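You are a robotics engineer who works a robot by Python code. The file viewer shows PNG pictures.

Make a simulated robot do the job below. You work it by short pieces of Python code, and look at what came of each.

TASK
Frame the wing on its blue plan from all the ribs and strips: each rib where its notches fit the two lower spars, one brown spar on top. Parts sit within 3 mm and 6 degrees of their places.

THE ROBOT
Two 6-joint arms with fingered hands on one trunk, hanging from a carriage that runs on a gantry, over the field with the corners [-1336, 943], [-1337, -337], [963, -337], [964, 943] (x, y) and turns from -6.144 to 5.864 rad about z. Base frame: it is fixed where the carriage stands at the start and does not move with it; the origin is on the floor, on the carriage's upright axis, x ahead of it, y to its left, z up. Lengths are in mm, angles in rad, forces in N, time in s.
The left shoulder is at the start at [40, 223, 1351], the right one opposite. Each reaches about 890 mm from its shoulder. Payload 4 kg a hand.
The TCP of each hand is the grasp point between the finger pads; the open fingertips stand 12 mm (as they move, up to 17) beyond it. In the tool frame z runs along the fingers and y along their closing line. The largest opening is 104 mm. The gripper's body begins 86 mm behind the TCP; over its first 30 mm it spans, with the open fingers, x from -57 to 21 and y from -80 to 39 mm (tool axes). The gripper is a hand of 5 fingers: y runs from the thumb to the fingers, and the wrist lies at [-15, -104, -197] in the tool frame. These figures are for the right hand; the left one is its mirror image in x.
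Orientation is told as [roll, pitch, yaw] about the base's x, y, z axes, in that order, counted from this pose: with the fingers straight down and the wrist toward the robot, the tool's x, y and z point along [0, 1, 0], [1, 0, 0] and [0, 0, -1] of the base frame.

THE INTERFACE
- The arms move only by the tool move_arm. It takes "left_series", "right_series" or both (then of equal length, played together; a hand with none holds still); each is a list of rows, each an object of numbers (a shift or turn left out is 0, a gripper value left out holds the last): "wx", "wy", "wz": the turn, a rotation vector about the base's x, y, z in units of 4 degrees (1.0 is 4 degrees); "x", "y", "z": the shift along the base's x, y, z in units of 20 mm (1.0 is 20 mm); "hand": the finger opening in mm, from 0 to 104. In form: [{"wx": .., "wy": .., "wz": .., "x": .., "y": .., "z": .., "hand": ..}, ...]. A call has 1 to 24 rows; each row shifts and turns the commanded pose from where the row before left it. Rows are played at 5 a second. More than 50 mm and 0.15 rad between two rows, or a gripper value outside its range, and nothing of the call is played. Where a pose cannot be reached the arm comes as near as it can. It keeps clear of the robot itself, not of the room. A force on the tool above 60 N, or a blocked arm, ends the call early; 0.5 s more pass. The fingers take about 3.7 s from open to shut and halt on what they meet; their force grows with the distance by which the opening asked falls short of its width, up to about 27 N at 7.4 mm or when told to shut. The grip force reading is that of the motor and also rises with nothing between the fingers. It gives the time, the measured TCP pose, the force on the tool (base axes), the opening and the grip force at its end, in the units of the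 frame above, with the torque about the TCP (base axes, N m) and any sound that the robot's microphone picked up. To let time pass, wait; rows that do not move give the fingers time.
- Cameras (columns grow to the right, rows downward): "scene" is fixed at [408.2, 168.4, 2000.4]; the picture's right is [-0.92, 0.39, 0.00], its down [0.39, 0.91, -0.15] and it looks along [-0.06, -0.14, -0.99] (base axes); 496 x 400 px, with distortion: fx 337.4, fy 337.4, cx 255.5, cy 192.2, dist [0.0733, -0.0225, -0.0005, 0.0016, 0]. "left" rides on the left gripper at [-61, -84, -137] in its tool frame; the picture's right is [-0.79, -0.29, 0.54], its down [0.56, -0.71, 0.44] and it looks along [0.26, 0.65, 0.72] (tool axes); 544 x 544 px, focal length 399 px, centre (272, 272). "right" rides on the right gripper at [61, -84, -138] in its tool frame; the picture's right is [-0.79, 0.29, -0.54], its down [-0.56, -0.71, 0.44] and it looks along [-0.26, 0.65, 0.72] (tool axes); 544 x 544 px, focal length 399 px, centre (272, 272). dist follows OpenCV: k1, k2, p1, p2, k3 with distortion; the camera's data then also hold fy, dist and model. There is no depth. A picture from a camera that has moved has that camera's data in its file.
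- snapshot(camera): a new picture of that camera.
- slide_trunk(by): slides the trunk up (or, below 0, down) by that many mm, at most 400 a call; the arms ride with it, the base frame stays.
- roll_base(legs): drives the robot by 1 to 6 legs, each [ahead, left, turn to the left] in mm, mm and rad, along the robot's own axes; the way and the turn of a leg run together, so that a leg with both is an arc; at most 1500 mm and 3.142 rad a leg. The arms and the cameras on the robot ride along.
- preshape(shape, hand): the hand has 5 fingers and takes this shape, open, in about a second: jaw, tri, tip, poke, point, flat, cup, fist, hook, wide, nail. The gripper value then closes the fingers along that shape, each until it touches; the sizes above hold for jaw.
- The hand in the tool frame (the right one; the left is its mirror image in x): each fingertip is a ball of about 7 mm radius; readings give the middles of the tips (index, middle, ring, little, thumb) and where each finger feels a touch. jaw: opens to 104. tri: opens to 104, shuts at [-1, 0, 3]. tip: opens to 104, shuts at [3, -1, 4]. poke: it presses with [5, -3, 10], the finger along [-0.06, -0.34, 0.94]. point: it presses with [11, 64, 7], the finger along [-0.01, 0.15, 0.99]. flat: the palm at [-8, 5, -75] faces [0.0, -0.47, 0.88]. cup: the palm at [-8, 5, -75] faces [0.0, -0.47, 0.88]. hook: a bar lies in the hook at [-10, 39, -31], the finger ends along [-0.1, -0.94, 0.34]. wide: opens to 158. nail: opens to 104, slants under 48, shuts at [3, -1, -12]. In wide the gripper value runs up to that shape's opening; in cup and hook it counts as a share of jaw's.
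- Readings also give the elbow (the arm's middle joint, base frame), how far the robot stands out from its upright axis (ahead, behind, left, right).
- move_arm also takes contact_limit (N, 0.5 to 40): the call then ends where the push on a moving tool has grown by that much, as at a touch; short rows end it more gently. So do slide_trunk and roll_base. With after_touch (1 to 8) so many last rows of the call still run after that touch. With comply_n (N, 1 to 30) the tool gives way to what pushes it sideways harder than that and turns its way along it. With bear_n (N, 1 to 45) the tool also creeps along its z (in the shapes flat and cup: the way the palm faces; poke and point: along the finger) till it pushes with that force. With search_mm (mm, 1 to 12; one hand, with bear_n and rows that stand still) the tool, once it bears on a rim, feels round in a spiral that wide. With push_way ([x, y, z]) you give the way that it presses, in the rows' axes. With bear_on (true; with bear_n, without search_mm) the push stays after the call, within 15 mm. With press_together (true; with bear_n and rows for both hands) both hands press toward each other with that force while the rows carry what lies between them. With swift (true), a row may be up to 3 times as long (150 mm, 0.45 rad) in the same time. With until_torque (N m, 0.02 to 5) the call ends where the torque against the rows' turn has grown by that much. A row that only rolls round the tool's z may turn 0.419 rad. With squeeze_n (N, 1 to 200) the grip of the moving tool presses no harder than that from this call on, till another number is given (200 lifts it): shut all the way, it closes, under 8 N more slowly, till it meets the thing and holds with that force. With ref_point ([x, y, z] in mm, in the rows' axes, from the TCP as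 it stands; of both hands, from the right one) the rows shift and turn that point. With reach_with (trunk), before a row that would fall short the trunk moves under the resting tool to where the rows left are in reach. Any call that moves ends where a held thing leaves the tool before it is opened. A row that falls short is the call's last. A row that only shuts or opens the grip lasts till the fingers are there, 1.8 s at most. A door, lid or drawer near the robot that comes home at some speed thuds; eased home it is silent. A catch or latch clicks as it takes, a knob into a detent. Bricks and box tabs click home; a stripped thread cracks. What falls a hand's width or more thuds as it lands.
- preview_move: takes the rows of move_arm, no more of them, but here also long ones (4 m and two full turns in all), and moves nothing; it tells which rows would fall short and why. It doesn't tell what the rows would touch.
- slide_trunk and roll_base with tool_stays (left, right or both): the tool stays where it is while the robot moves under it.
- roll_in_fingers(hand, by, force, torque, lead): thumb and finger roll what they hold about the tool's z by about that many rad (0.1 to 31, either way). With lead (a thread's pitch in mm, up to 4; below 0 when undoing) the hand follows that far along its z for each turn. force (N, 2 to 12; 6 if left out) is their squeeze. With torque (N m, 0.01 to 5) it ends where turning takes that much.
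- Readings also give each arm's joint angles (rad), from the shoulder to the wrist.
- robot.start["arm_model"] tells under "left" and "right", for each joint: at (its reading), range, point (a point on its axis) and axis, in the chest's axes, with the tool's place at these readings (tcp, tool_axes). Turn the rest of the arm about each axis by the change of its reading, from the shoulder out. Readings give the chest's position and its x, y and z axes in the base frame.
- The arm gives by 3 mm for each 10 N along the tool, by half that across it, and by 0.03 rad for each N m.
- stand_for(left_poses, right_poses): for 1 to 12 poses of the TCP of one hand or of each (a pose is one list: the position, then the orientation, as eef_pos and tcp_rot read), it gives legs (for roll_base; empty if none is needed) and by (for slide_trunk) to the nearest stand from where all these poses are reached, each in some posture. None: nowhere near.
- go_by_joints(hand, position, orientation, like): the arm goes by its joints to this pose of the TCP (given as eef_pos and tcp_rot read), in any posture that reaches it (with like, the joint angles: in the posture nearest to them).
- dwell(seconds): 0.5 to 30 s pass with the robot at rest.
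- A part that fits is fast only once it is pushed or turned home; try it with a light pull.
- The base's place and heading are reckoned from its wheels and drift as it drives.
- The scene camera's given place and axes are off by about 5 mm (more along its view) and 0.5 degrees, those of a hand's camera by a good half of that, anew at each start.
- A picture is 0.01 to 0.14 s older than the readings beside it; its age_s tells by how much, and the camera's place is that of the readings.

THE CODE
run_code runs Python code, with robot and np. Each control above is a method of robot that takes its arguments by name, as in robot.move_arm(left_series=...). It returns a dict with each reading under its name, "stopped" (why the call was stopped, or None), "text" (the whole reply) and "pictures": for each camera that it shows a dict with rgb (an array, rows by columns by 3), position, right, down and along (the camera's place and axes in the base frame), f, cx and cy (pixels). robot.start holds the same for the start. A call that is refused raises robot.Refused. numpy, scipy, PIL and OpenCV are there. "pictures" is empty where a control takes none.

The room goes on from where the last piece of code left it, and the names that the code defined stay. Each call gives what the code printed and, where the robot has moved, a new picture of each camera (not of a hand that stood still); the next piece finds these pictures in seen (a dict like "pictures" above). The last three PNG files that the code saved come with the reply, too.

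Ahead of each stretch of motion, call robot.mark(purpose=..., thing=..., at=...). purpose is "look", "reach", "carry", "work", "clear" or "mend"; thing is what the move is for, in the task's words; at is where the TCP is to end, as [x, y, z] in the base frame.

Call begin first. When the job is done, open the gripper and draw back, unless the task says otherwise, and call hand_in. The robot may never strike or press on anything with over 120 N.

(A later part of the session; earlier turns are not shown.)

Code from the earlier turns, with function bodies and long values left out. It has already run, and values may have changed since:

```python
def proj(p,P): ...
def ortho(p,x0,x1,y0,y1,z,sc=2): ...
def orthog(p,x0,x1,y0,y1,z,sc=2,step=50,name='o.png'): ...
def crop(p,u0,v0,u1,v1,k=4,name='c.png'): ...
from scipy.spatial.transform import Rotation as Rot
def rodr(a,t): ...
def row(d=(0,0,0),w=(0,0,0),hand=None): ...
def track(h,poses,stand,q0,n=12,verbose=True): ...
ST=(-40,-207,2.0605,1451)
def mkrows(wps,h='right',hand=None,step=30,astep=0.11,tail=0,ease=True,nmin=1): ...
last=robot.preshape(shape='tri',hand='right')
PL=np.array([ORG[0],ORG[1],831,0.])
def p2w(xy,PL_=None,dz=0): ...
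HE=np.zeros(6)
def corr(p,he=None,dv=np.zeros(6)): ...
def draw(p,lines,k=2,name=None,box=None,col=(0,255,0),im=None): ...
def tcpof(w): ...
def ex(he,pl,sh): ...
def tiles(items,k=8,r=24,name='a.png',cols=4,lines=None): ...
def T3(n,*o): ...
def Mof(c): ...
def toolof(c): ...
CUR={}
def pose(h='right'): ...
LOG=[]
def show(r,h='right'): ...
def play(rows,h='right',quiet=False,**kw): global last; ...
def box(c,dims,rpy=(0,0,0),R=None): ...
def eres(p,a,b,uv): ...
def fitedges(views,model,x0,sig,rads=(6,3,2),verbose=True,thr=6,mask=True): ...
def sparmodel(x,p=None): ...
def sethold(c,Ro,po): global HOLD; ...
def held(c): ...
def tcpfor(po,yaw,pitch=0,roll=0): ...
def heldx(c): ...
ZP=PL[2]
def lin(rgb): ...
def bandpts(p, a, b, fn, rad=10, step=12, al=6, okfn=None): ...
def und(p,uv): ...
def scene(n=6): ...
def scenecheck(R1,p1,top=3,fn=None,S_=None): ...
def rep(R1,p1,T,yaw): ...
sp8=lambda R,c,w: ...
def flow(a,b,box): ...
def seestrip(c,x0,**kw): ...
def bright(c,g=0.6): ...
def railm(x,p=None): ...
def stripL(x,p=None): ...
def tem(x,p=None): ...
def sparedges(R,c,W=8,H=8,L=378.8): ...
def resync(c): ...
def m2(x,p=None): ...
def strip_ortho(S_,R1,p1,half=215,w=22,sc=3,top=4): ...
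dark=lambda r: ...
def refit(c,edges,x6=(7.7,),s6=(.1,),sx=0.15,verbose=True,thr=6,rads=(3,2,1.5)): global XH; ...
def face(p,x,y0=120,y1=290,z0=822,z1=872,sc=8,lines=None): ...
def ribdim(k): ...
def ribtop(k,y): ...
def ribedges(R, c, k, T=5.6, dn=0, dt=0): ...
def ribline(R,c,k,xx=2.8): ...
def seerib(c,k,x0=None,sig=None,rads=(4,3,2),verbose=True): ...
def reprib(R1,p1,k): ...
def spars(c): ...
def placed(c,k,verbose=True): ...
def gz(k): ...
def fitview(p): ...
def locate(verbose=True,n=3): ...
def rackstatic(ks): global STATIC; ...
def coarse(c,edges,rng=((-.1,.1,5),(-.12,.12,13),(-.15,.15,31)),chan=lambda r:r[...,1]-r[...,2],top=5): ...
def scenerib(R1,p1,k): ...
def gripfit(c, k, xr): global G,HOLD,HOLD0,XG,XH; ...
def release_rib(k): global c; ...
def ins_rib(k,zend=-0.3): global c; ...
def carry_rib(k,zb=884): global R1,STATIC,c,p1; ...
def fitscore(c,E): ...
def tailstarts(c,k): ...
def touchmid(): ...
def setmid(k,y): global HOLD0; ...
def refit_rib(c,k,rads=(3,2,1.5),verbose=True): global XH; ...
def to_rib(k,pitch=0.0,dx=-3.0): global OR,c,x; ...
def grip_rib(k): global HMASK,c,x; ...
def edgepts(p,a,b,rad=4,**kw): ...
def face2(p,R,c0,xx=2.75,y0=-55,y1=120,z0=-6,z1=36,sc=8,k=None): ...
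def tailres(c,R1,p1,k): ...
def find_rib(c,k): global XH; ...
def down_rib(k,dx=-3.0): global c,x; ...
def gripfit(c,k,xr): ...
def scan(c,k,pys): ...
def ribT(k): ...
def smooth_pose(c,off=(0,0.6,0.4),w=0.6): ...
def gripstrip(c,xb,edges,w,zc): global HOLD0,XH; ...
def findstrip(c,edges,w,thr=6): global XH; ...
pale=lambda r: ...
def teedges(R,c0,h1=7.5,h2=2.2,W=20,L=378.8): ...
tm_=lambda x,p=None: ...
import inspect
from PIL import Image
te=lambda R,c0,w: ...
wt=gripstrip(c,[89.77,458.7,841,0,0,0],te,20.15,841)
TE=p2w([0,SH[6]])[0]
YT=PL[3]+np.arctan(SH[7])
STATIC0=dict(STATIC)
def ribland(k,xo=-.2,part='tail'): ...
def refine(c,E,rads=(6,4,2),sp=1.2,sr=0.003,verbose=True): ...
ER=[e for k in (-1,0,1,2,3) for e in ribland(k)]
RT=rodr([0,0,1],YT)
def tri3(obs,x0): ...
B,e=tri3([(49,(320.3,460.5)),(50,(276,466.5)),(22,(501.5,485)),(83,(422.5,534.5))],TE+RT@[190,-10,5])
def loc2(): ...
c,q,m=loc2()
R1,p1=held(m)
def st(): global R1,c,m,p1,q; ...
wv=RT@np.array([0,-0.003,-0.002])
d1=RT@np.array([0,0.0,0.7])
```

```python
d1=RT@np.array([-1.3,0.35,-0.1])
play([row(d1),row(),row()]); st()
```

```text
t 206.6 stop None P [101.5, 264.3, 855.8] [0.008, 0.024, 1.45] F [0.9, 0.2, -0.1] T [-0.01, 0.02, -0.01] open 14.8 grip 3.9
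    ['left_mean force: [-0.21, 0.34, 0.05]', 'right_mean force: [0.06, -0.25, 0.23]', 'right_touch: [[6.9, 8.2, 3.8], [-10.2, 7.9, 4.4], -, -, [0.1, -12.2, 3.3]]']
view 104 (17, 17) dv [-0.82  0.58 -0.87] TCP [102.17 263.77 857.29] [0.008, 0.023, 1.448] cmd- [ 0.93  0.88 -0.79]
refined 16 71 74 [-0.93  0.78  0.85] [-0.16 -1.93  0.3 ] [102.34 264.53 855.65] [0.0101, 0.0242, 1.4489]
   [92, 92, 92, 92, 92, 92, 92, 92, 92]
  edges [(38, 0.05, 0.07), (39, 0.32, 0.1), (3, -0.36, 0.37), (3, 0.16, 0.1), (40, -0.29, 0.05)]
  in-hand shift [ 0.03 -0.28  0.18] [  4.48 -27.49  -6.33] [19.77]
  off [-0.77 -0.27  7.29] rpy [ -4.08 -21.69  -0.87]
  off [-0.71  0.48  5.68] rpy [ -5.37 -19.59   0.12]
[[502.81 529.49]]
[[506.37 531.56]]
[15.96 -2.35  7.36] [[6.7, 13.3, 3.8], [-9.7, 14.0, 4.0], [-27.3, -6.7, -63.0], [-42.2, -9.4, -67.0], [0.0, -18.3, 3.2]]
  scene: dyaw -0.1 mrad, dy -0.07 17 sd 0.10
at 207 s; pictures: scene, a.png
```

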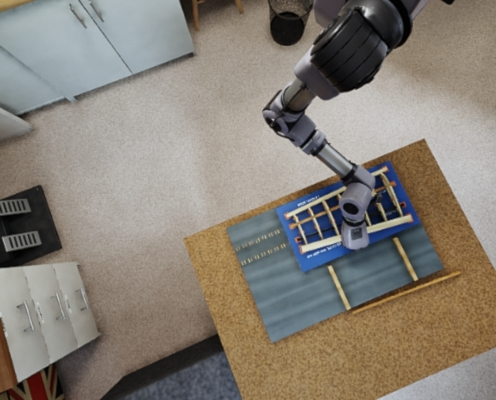

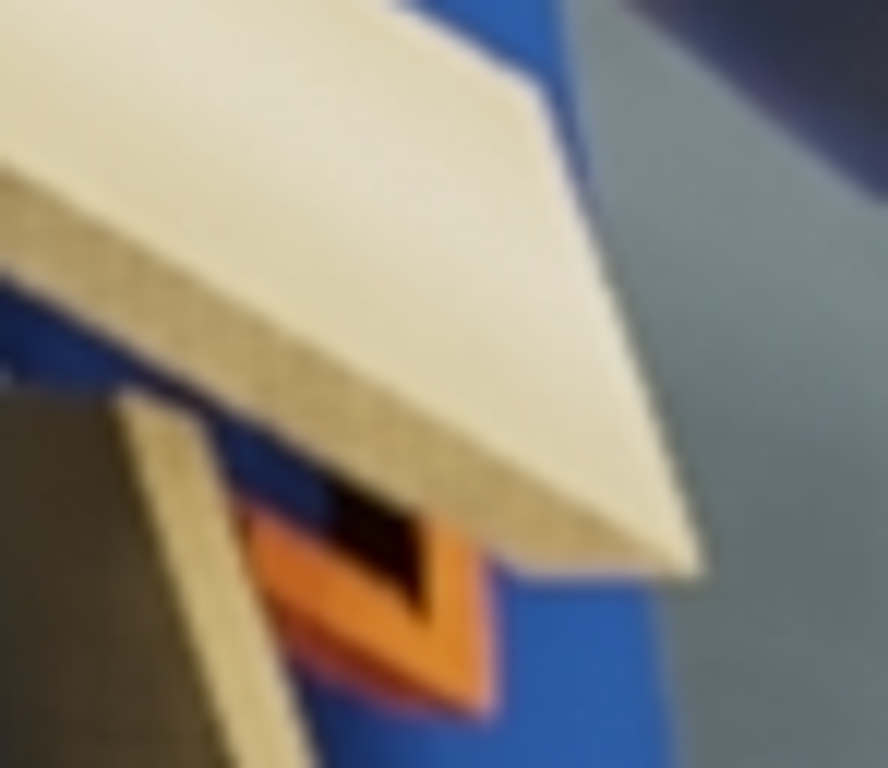

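```python
robot.mark(purpose='clear',thing='trailing edge strip',at=[102.3,264.2,856.0])
play([row(hand=27)])
c,q,m=loc2()
def placedTE(v):
    ps=lambda x:(RT@Rot.from_euler('xyz',x[3:6]).as_matrix(),TE+RT@x[:3])
    x=fitedges(v if isinstance(v,list) else [v],lambda x,p:te(*ps(x),19.85),[0]*6,[1,1,.7,.003,.004,.004],rads=(4,2,1.5));print(x[:3],x[3:]*1e3);return ps(x)
R1,p1=placedTE(m)
draw(m,te(RT,TE,20),2,'h.png',col=(255,0,0)); crop(c,470,470,544,544,12,'a.png')
Sc=scenecheck(RT,TE,5.8,pale)
```

```text
t 208.2 stop None P [101.3, 264.3, 855.8] [0.01, 0.024, 1.45] F [-0.5, -0.2, 0.0] T [0.0, 0.03, 0.01] open 26.4 grip 0.0
    ['left_mean force: [-0.15, 0.21, -0.24]', 'right_mean force: [0.09, 0.01, 0.0]']
view 105 (0, 0) dv [-0.3 -0.3 -0.6] TCP [102.1  264.77 857.83] [0.009, 0.022, 1.447] cmd- [ 0.99 -0.12 -1.33]
refined 0 58 61 [-1.16  1.7  -0.38] [-1.23 -1.1   0.57] [102.17 262.91 856.11] [0.01, 0.0245, 1.4477]
  edges [(38, -0.09, 0.09), (36, 0.18, 0.25), (3, -0.12, 0.44), (3, -0.52, 0.94), (40, 0.03, 0.12)]
[-1.72 -1.26  1.77] [2.85 2.39 0.  ]
  scene: dyaw -0.4 mrad, dy -0.24 17 sd 0.14
at 208 s; pictures: scene, right, h.png, a.png
```

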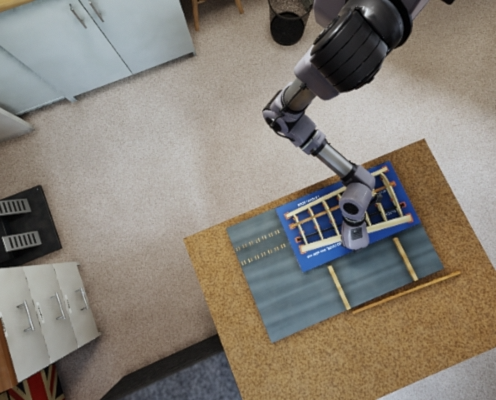

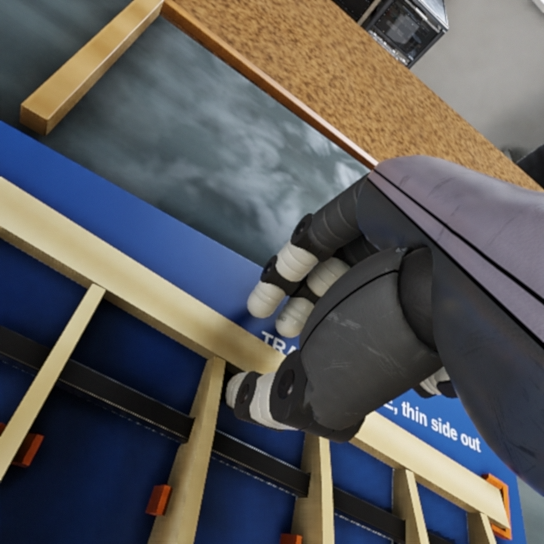

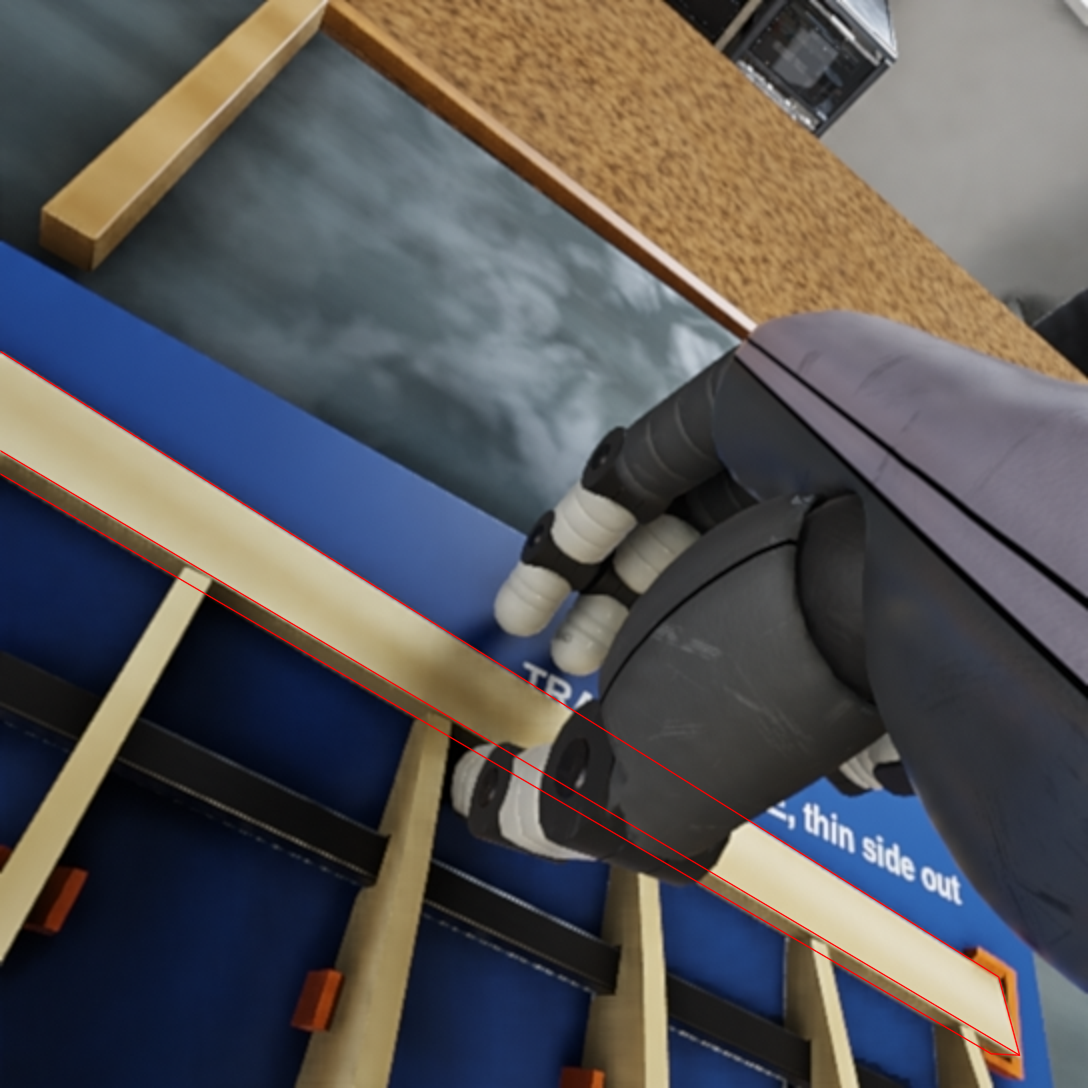

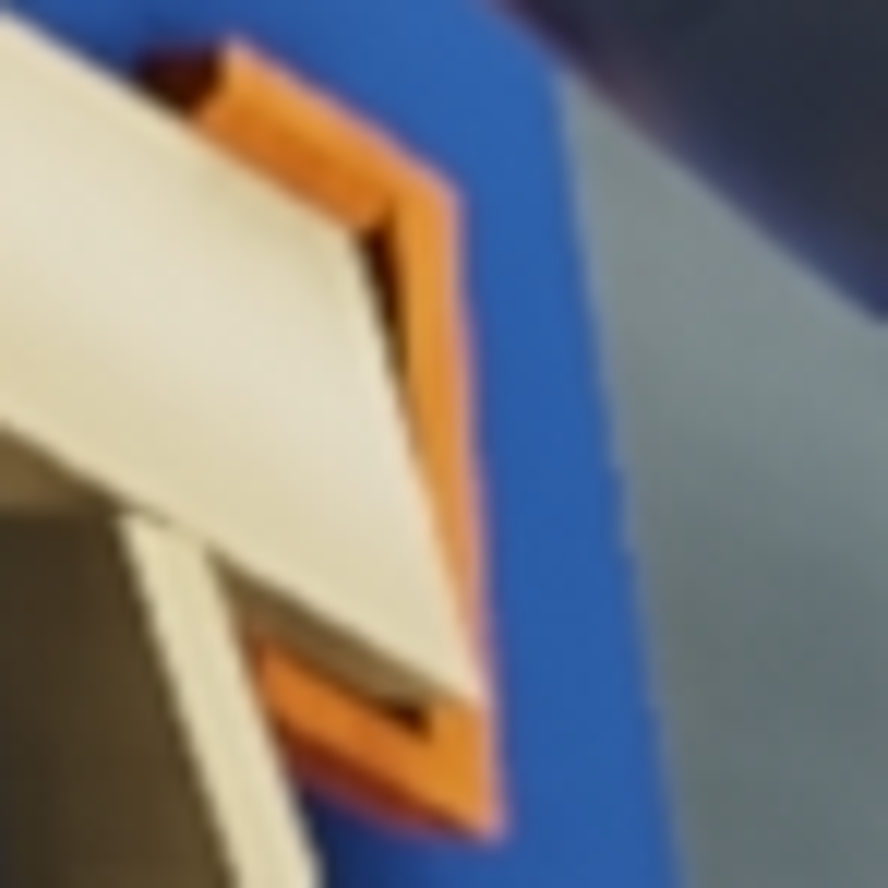

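```python
a=refine(LOG[104],ER,sr=0.002); mm=corr(LOG[104],HE,0.7*a['dv']+0.3*LOG[104]['dv'])
v=dict(LOG[105]); 
for k in ('position','right','down','along'): v[k]=mm[k]
placedTE(v)
Sc=scene(); orthog(Sc,-130,310,90,310,ZP+5,3,50,'o.png')
for js in ([92],[93],[94],[95],[96],[92,93,94,95,96]):
    x=fitedges([LOG[j] for j in js],lambda x,p:sparmodel(x)[:2],[13,499,822.5,0,0,-0.045,7.8],[.01,3,.01 if len(js)==1 else 2,1e-4,1e-5,.02,.1],rads=(8,4,2),verbose=False);print(js,x[:3],x[5]*1e3,x[6])
XS=x
ims=[draw(LOG[j],sparmodel(XS),1) for j in (91,92,93,96)]
Image.fromarray(np.vstack([np.hstack(ims[:2]),np.hstack(ims[2:])])).save('a.png')
track('right',[[102,264,880,0,0,1.45],[45,480,875,0,0,1.525],[35,499,830,0,0,1.525]],ST,last['right_joint angles'])
```

```text
refined 16 71 74 [-0.93  0.78  0.85] [-0.16 -1.93  0.3 ] [102.34 264.53 855.65] [0.0101, 0.0242, 1.4489]
  edges [(38, -0.06, 0.09), (37, 0.17, 0.3), (3, -0.14, 0.45), (3, -0.52, 0.95), (40, 0.03, 0.12)]
[-1.83 -0.89  1.11] [2.22 2.55 1.08]
[92] [ 13.   499.88 822.5 ] -36.37019624531232 7.671673337906656
[93] [ 13.   499.86 822.5 ] -36.40023700334921 7.659978460990984
[94] [ 13.   499.86 822.5 ] -36.3505915892839 7.662739422308963
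[95] [ 13.   499.61 822.5 ] -35.81877093078351 7.611763034652999
[96] [ 13.   501.72 822.5 ] -36.13531191745356 7.663115831985919
[92, 93, 94, 95, 96] [ 13.   501.02 820.87] -36.23496112729521 7.698248703920734
[102.   264.   880.     0.     0.     1.45] [-0.36  0.07  0.    1.8  -0.39 -0.95  0.8 ] err 0.000 marg 0.47 sv 0.42
[ 45.   480.   875.     0.     0.     1.52] [ 0.31  0.15  0.    1.07 -0.23 -0.83  0.64] err 0.000 marg 0.48 sv 0.39
[ 35.   499.   830.     0.     0.     1.52] [ 0.46  0.13  0.    0.67 -0.34 -0.58  0.74] err 0.001 marg 0.53 sv 0.26
at 208 s; pictures: o.png, a.png
```

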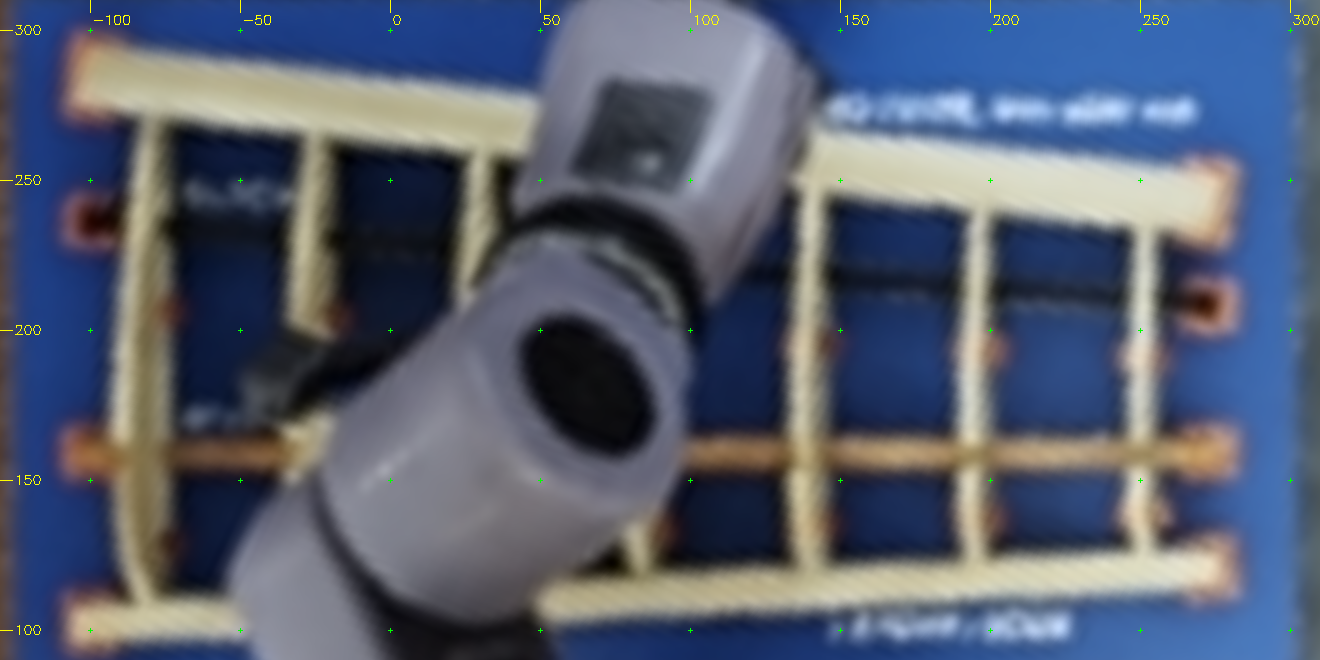

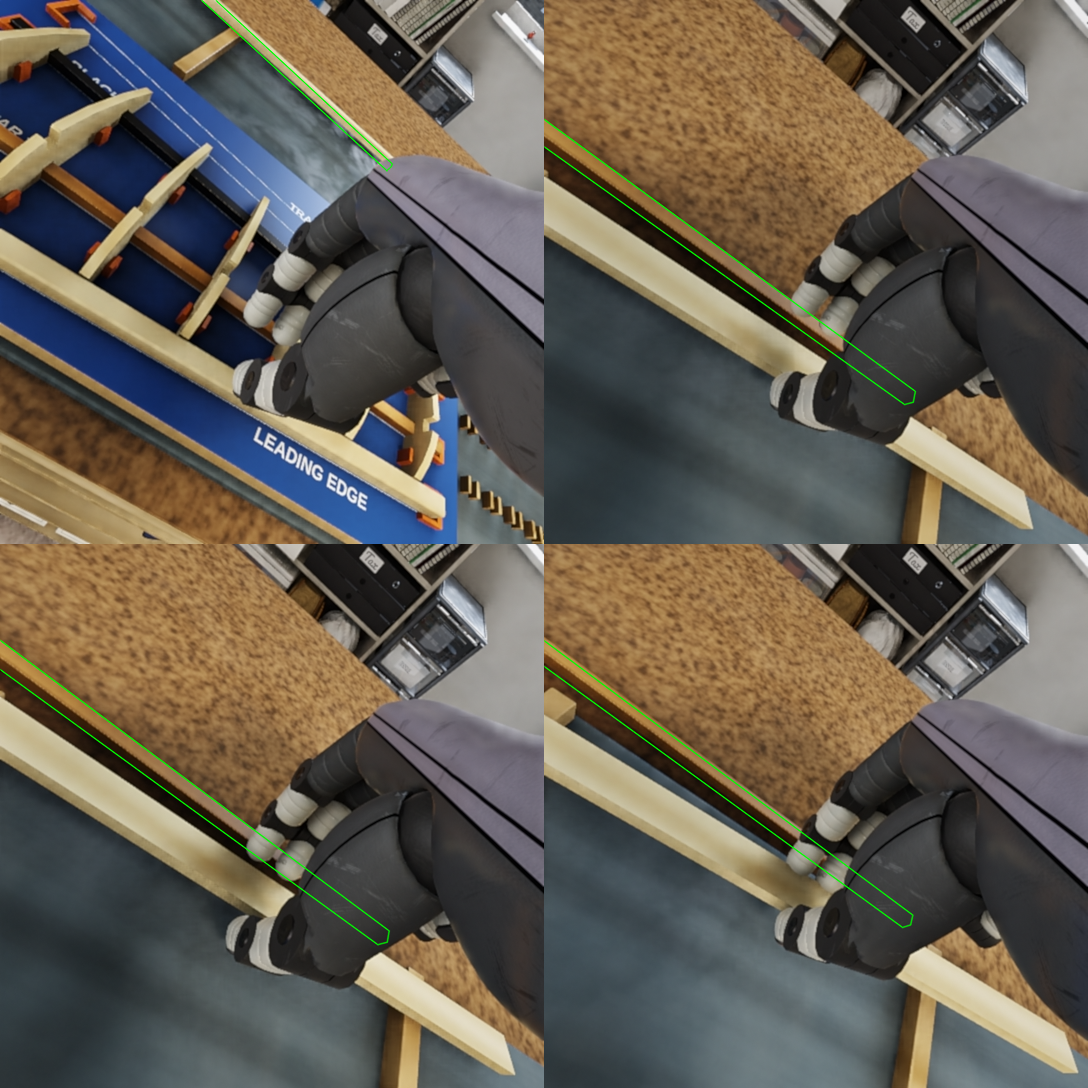

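```python
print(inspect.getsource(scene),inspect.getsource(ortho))
Sc=scene(); im=orthog(Sc,-200,230,450,540,825,3,25,'o.png')
from scipy.ndimage import map_coordinates
def prof(p,X,f): uv=proj(p,X.reshape(-1,3)); return map_coordinates(f,[uv[:,1],uv[:,0]],order=1).reshape(X.shape[:-1])
f=lin(Sc['rgb']); Ry=rodr([0,0,1],-0.0363)
s=np.arange(-215,215,1.0)
import matplotlib
```

```text
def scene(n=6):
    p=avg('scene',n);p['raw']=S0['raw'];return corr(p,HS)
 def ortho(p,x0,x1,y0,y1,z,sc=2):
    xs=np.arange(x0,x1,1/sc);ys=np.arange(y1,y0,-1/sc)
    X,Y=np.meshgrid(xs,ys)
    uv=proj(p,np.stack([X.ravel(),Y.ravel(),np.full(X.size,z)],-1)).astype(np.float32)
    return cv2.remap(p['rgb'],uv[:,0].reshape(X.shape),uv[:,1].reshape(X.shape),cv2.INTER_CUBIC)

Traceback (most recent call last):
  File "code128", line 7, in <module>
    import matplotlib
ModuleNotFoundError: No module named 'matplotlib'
at 208 s; pictures: o.png
```

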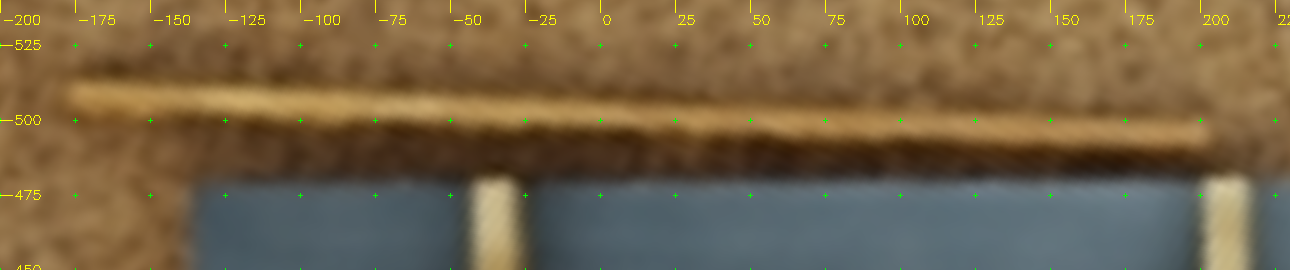

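```python
robot.mark(purpose='reach',thing='top brown spar',at=[35.3,501.0,830.0])
CUR['right']=(last,np.array([102.4,264.3,856.2]),c['R'])
rot=[0,0.02,1.543]
rows=mkrows([[102.4,265,874,0.009,0.022,1.448],[97,290,886,0.008,0.02,1.458],[41,478,872]+rot,[35.8,499.5,857]+rot,[35.8,501.5,846]+rot],step=26,tail=2)
for r_ in rows[3:]: r_['hand']=13.0
print(len(rows),[(round(r_['x']*20),round(r_['y']*20),round(r_['z']*20)) for r_ in rows]); print(robot.preview_move(right_series=rows)['text'].split('\n')[0])
play(rows,squeeze_n=10)
STATIC=dict(STATIC0); print(STATIC)
c=locate()
x=fitedges([c],sparmodel,[13.2,500,822.5,0,0,-0.036,7.7],[1,3,.01,1e-4,1e-5,.02,.1],rads=(8,4,2));print(x[:3],x[5]*1e3,x[6])
draw(c,sparmodel(x)+[e for k in STATIC for e in STATIC[k]],2,'h.png');print(last['right_fingertips'])
```

```text
14 [(0, 1, 13), (-4, 18, 14), (-7, 24, 2), (-7, 24, -2), (-7, 24, -2), (-7, 24, -2), (-7, 24, -2), (-7, 24, -2), (-7, 24, -2), (-7, 24, -2), (-5, 21, -14), (0, 3, -12), (0, 0, 0), (0, 0, 0)]
every row is in reach
t 211.1 stop None P [34.3, 504.0, 845.3] [0.001, 0.02, 1.544] F [-0.5, -0.9, -0.3] T [0.02, 0.03, 0.0] open 13.2 grip 0.1
    ['left_mean force: [0.24, -0.17, 0.16]', 'right_mean force: [-0.39, 0.43, -0.42]']
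{'rail': [array([[-35.28, 328.09, 840.72],
       [-35.28, 335.  , 840.72]]), array([[-23.03, 328.09, 840.72],
       [-23.03, 335.  , 840.72]]), array([[-35.28, 352.  , 840.72],
       [-35.28, 363.  , 840.72]]), array([[-35.28, 383.  , 840.72],
       [-35.28, 390.  , 840.72]]), array([[-35.28, 415.  , 840.72],
       [-35.28, 446.  , 840.72]]), array([[-23.03, 415.  , 840.72],
       [-23.03, 446.  , 840.72]]), array([[-35.28, 327.09, 840.72],
       [-23.03, 327.09, 840.72]]), array([[216.58, 328.09, 840.72],
       [216.58, 335.  , 840.72]]), array([[204.33, 328.09, 840.72],
       [204.33, 335.  , 840.72]]), array([[216.58, 352.  , 840.72],
       [216.58, 363.  , 840.72]]), array([[216.58, 383.  , 840.72],
       [216.58, 390.  , 840.72]]), array([[216.58, 415.  , 840.72],
       [216.58, 446.  , 840.72]]), array([[204.33, 415.  , 840.72],
       [204.33, 446.  , 840.72]]), array([[204.33, 327.09, 840.72],
       [216.58, 327.09, 840.72]]), array([[-113.2 ,  312.8 ,  842.83],
       [ 291.8 ,  312.44,  842.83]]), array([[204.33, 340.  , 840.72],
       [204.33, 412.  , 840.72]]), array([[216.58, 340.  , 840.72],
       [216.58, 412.  , 840.72]])]}
view 106 (4, 5) dv [ 0.12 -0.45 -0.96] TCP [ 35.79 503.13 845.58] [0.0, 0.02, 1.545] cmd- [ 0.71 -1.28  0.73]
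  edges [(38, 0.0, 0.09), (33, 0.01, 0.33), (3, 0.06, 0.03), (2, 0.05, 0.05)]
[ 15.04 499.82 822.5 ] -37.94889623763549 7.7107371230183945
[[7.1, 14.3, 4.1], [-10.0, 13.8, 4.3], [-26.7, -6.4, -54.7], [-42.1, -9.1, -61.7], [-0.6, -14.8, 2.9]]
at 211 s; pictures: scene, right, h.png
```

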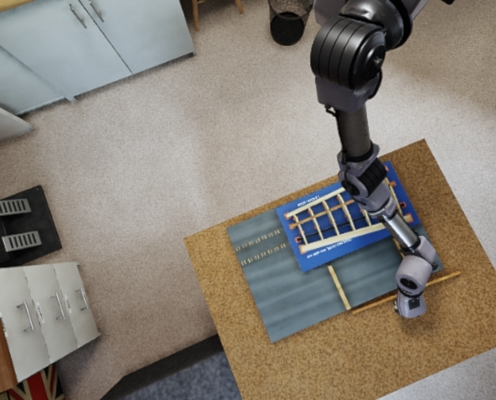

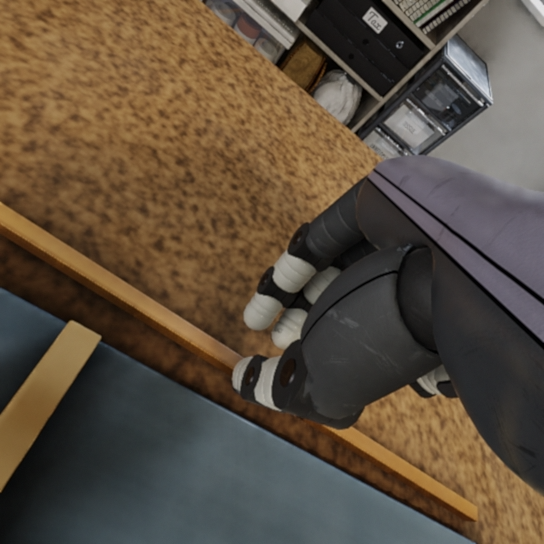

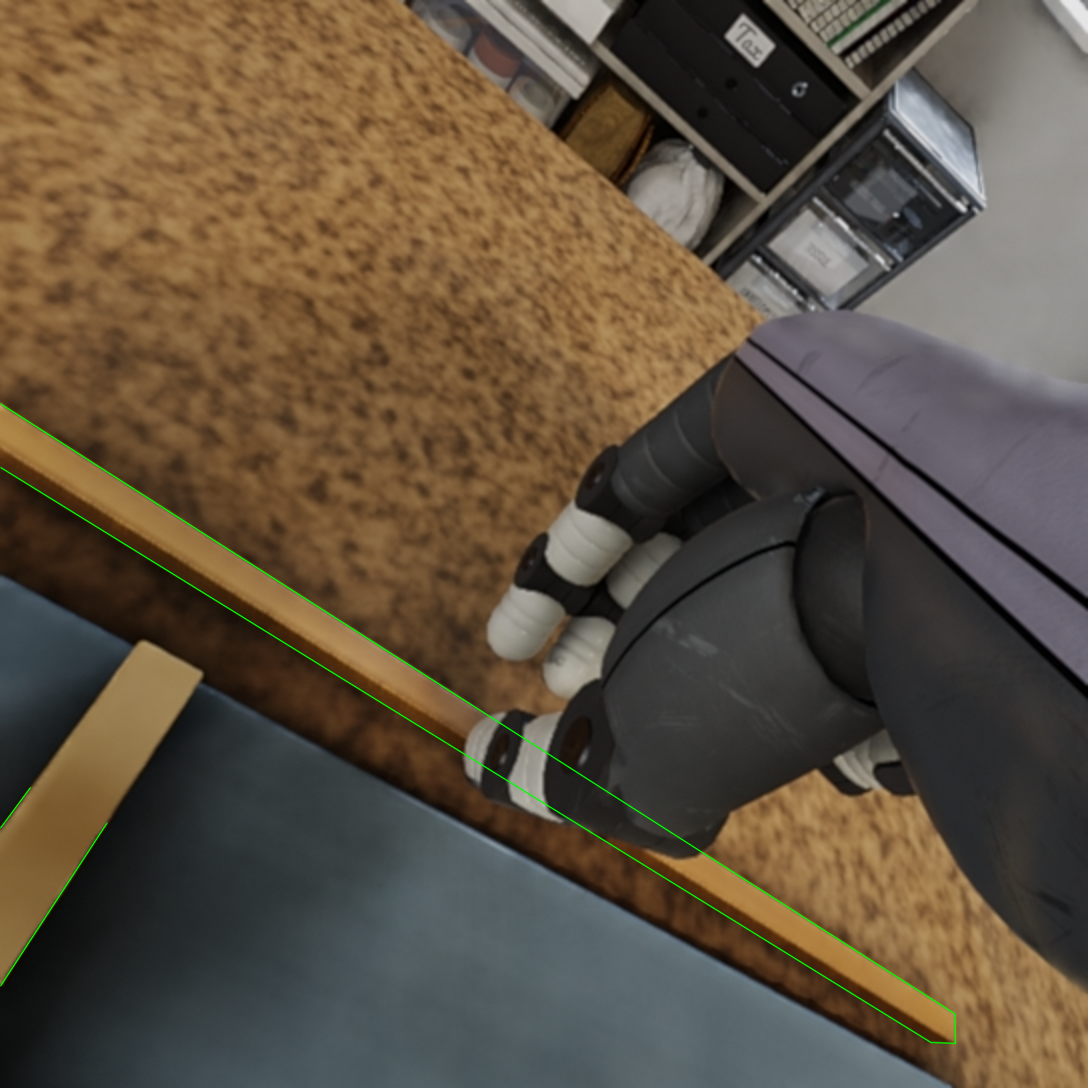

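```python
def tab(c,zc=822.8):
    x=fitedges([c],sparmodel,[14.5,499.6,zc,0,0,-0.037,7.7],[2,3,.01,1e-4,1e-5,.02,.1],rads=(6,4,2),verbose=False)
    e=fitedges([c],lambda x,p:[np.array([[-10,x[0]-45*x[1],zc+6],[130,x[0]+95*x[1],zc+6]])],[477,0],[3,.02],rads=(8,4,2),verbose=False)
    ys=x[1]+x[5]*(c['P'][0]-x[0]);print('spar',x[:3],x[5]*1e3,'y at grip %.2f'%ys,'TCP-spar %.2f'%(c['P'][1]-ys),'mat',e[0],'gap %.2f'%(ys-4-e[0]));return x,ys
x,ys=tab(c)
play([row((0.4,-1.6,-4)),row((0,-0.4,-3.5)),row(),row()])
c=locate(); x,ys=tab(c); draw(c,sparmodel(x),2,'h.png')
```

```text
spar [ 14.69 499.68 822.8 ] -37.90478786986427 y at grip 498.88 TCP-spar 4.25 mat 476.6132380588795 gap 18.27
t 212.0 stop None P [35.4, 500.0, 839.0] [0.003, 0.019, 1.544] F [0.0, -0.1, -0.4] T [-0.02, -0.01, -0.03] open 13.2 grip 0.0
    ['left_mean force: [-0.19, -0.27, -0.32]', 'right_mean force: [0.39, -0.29, -0.13]']
view 107 (5, 6) dv [ 1.3   0.3  -0.61] TCP [ 36.98 499.33 839.02] [-0.001, 0.019, 1.544] cmd- [-0.08  0.53 -0.21]
spar [ 15.44 499.86 822.8 ] -37.038476649768896 y at grip 499.06 TCP-spar 0.26 mat 476.6569802915811 gap 18.40
at 212 s; pictures: scene, right, h.png
```

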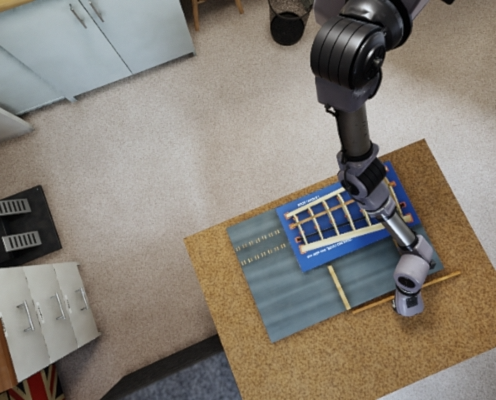

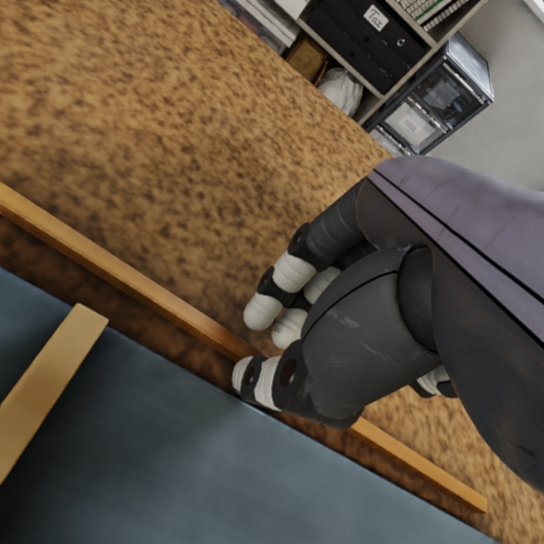

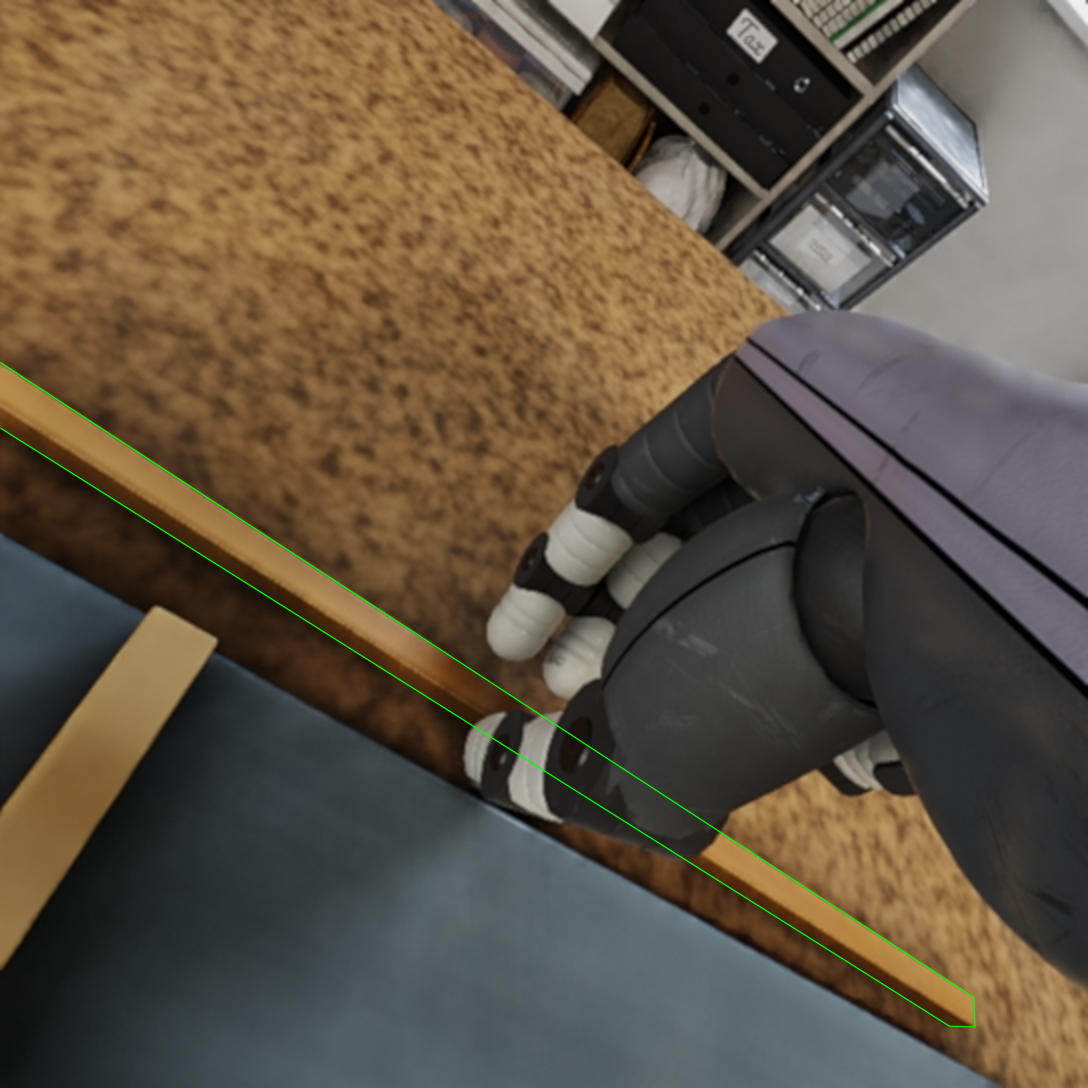

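```python
play([row((0,0.6,-3)),row((0,0.1,-2.2))]+[row((0,0,-1))]*4+[row(),row()],contact_limit=3)
c=locate(); x,ys=tab(c); draw(c,sparmodel(x),2,'h.png'); print(last['right_fingertips'])
```

```text
t 213.8 stop stopped in row 6 (right hand): the force on the tool changed by as much as was asked; the commanded pose now lies on the row's line, as far along as the tool got P [35.9, 499.8, 832.0] [0.001, 0.019, 1.544] F [-0.4, 0.1, 0.8] T [0.01, -0.01, -0.03] open 13.3 grip 0.1
    ['right_touch: [[11.7, 14.2, 12.3], -, -, -, -]', "stopped in row 6 (right hand): the force on the tool changed by as much as was asked; the commanded pose now lies on the row's line, as far along as the tool got"]
view 108 (5, 6) dv [ 1.01  0.13 -0.68] TCP [ 36.68 501.39 831.63] [-0.001, 0.018, 1.544] cmd- [ 0.22 -0.83 -2.03]
spar [ 14.85 500.68 822.8 ] -36.995471000626445 y at grip 499.88 TCP-spar 1.51 mat 477.5017472718753 gap 18.37
[[7.1, 14.3, 4.1], [-9.7, 13.0, 4.4], [-26.7, -6.4, -54.7], [-42.1, -9.1, -61.7], [-0.6, -14.8, 2.9]]
at 214 s; pictures: scene, right, h.png
```

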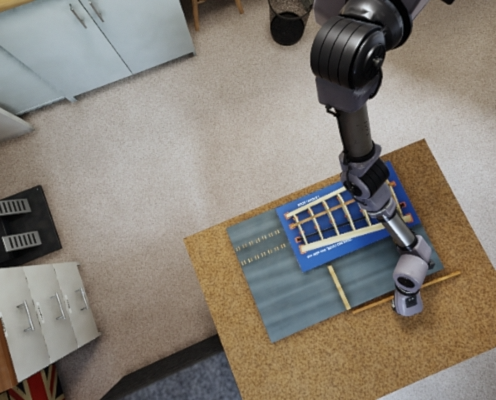

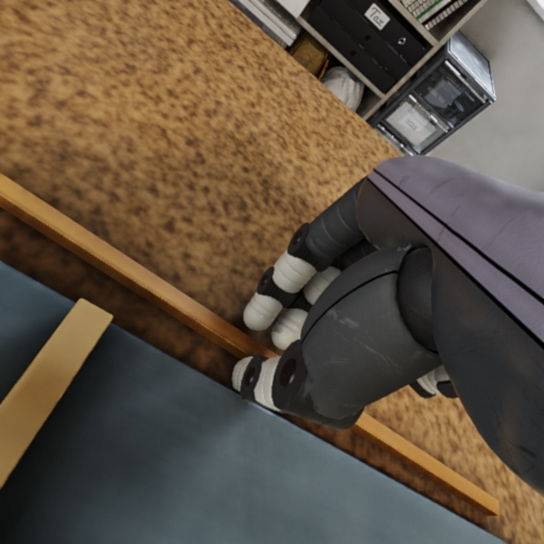

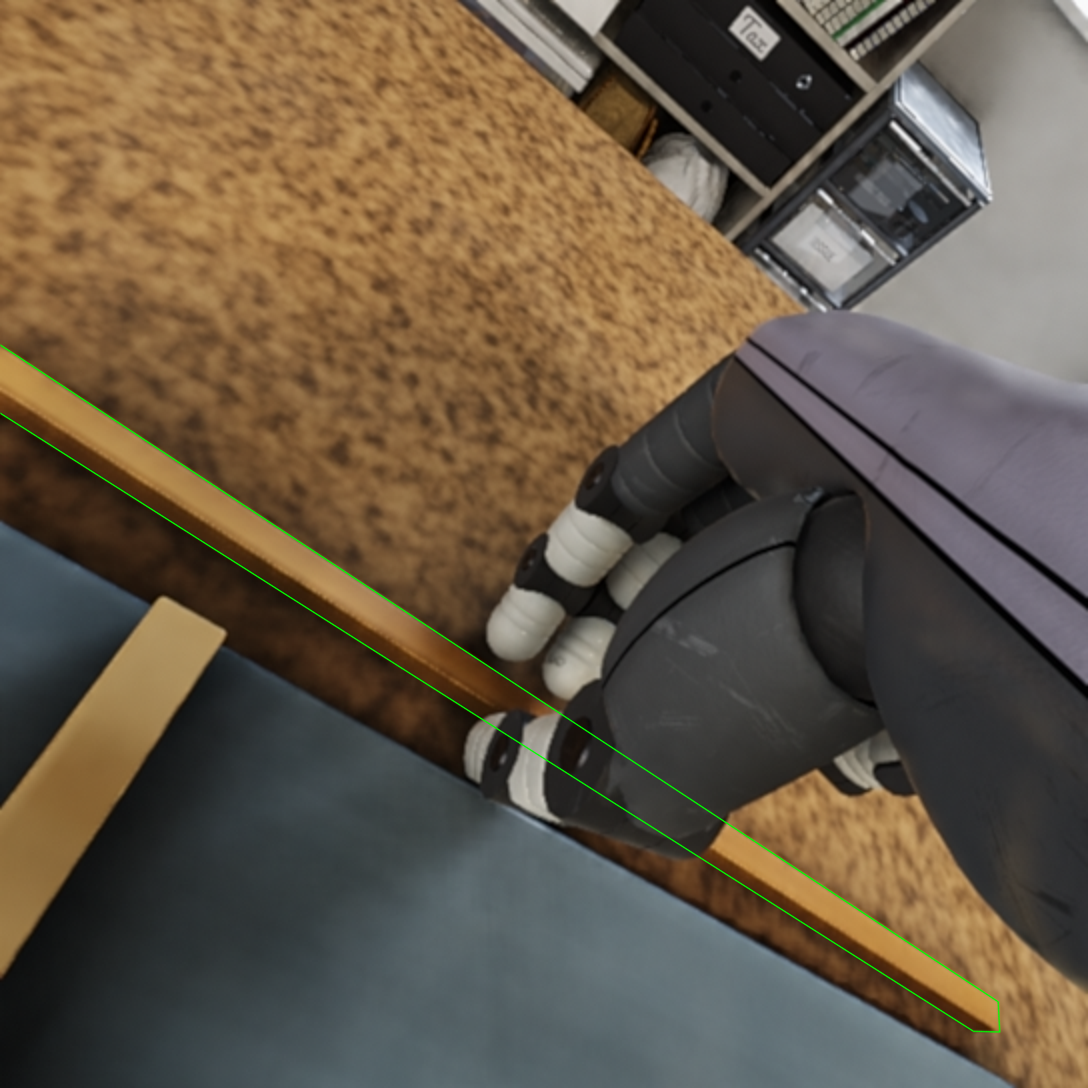

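```python
xb=x.copy()
play([row((0,-0.6,0),(0.026,0,0)),row(),row(),row(hand=0)],bear_n=4,squeeze_n=10)
c=locate(); resync(c); print(last['right_fingertips'])
x,ys=tab(c,823.2); draw(c,sparmodel(x),2,'h.png')
```

```text
t 215.9 stop None P [37.0, 500.3, 833.0] [0.001, -0.007, 1.544] F [-0.2, -0.9, 3.7] T [-0.03, -0.01, 0.02] open 0.0 grip 10.5
    ['left_mean force: [0.02, 0.07, -0.07]', 'right_mean force: [-0.08, -1.08, 4.69]', 'right_touch: [[6.8, 2.6, 4.9], [-10.4, 1.5, 4.8], -, -, [-0.2, -6.1, 4.3]]']
view 109 (5, 6) dv [ 0.58 -0.2  -0.85] TCP [ 36.61 499.9  832.74] [-0.0, -0.006, 1.545] cmd- [ 0.28  0.05 -3.13]
[[6.7, 7.1, 4.0], [-10.8, 6.8, 4.6], [-25.7, -6.8, -61.6], [-41.7, -8.4, -67.1], [-0.8, -10.7, 2.2]]
spar [ 15.22 499.79 823.2 ] -40.84771321896997 y at grip 498.91 TCP-spar 0.99 mat 476.9338188045635 gap 17.98
at 216 s; pictures: scene, right, h.png
```

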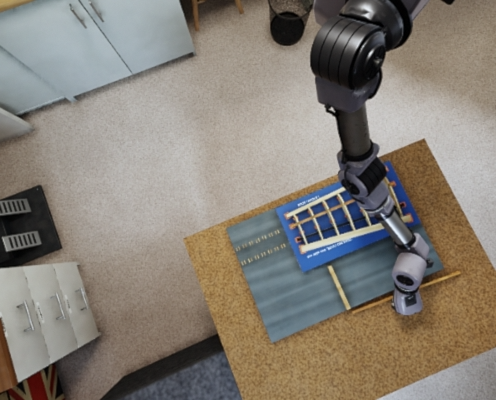

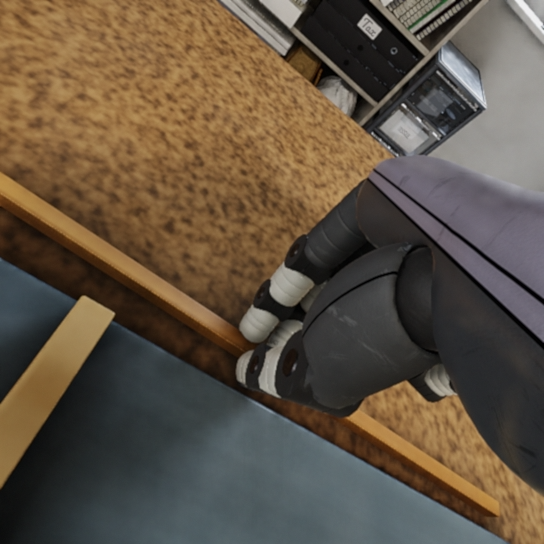

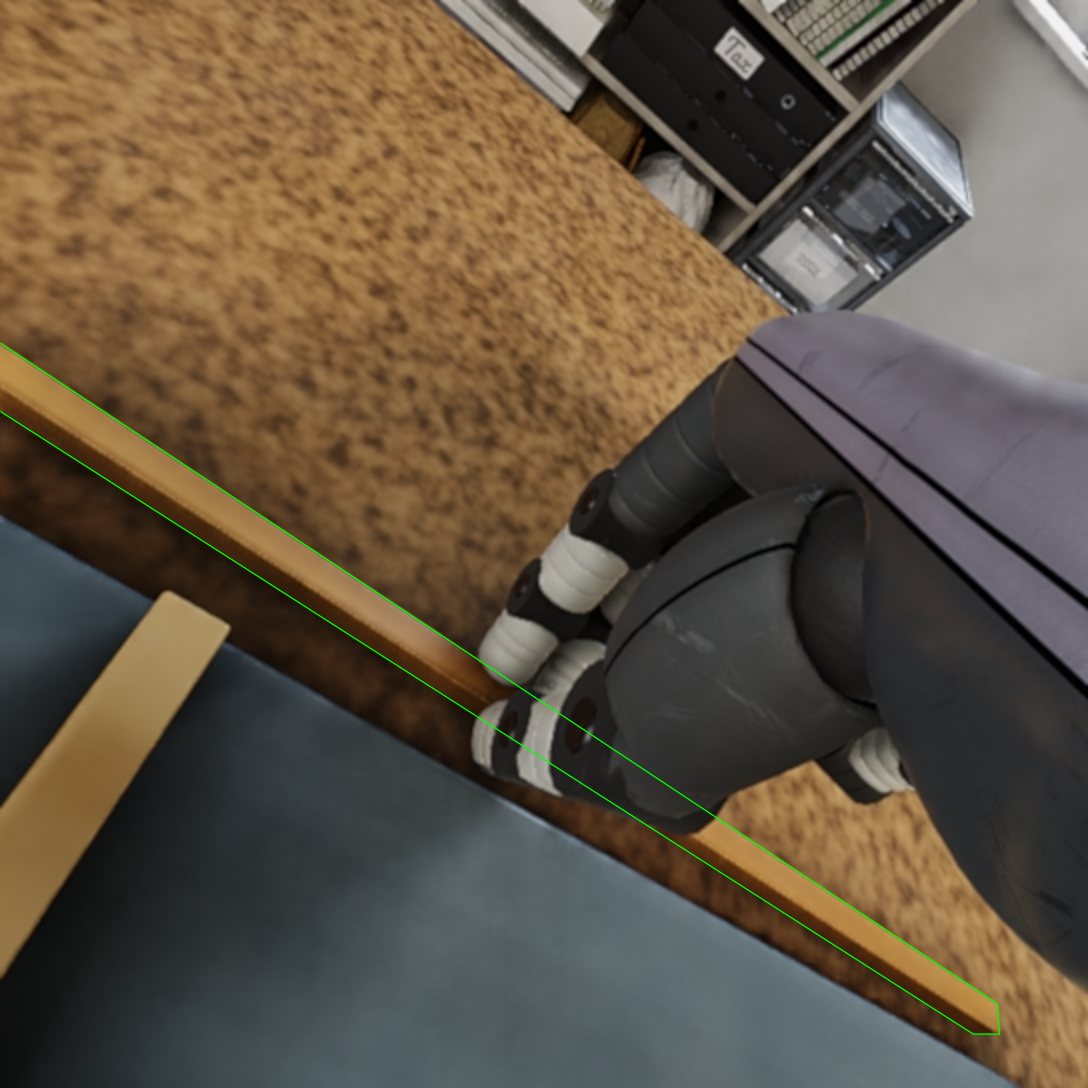

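```python
x=fitedges([c],sparmodel,[14,499,824.0,0,0,-0.041,7.7],[2,3,.01,1e-4,1e-5,.02,.1],rads=(6,4,2),verbose=False);print(x)
sethold(c,Rot.from_euler('xyz',x[3:6]).as_matrix(),x[:3]);HOLD0=HOLD;XH=np.zeros(6);ws=x[6];print(HOLD[1])
TS=p2w([0,0.0])[0]+[0,0,23.05];print(TS)
tg=tcpfor(TS,PL[3],0.0227);print(tg)
robot.mark(purpose='carry',thing='top brown spar',at=[float(v) for v in tg[:3]])
play([row((0,0,3),hand=0),row((0,0,6)),row((0,0,3)),row(),row()],squeeze_n=7)
c=locate(); R1,p1=findstrip(c,sp8,ws); rep(R1,p1,TS,PL[3]); draw(c,sp8(R1,p1,ws),2,'h.png'); print(HOLD[1],last['right_fingertips'])
```

```text
[ 13.95 499.35 824.     0.    -0.    -0.04   7.63]
[22.64 -1.19  8.73]
[ 86.66 159.59 865.88]
[109.48 161.05 874.11   0.02  -0.01   1.58]
t 217.1 stop None P [36.3, 498.7, 842.4] [-0.001, -0.007, 1.544] F [0.2, -1.6, -0.4] T [0.0, 0.0, 0.02] open 0.7 grip 7.4
    ['left_mean force: [-0.04, -0.19, -0.18]', 'right_mean force: [0.03, -0.04, -0.14]', 'right_touch: [[5.8, 2.6, 5.3], [-9.7, 2.1, 5.0], -, -, [-1.1, -6.3, 5.6]]']
view 110 (4, 5) dv [ 0.89  0.04 -0.71] TCP [ 37.52 499.3  842.71] [-0.001, -0.004, 1.544] cmd- [-0.9   0.6   2.03]
   [33, 32, 35, 30, 36, 17, 24, 32, 30]
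  edges [(28, 0.04, 0.41), (20, -0.07, 0.55), (3, 0.1, 0.06), (2, -0.69, 0.49)]
  in-hand shift [-0.02  0.27 -0.18] [-0.19 10.92 31.67] [7.56]
  off [-72.14 340.12 -31.49] rpy [ -1.83  10.17 -72.53]
[22.7  -0.17  8.3 ] [[6.9, 7.8, 3.7], [-10.8, 6.8, 4.6], [-26.7, -4.7, -65.9], [-43.1, -7.6, -70.1], [-0.8, -10.7, 2.2]]
at 217 s; pictures: scene, right, h.png
```

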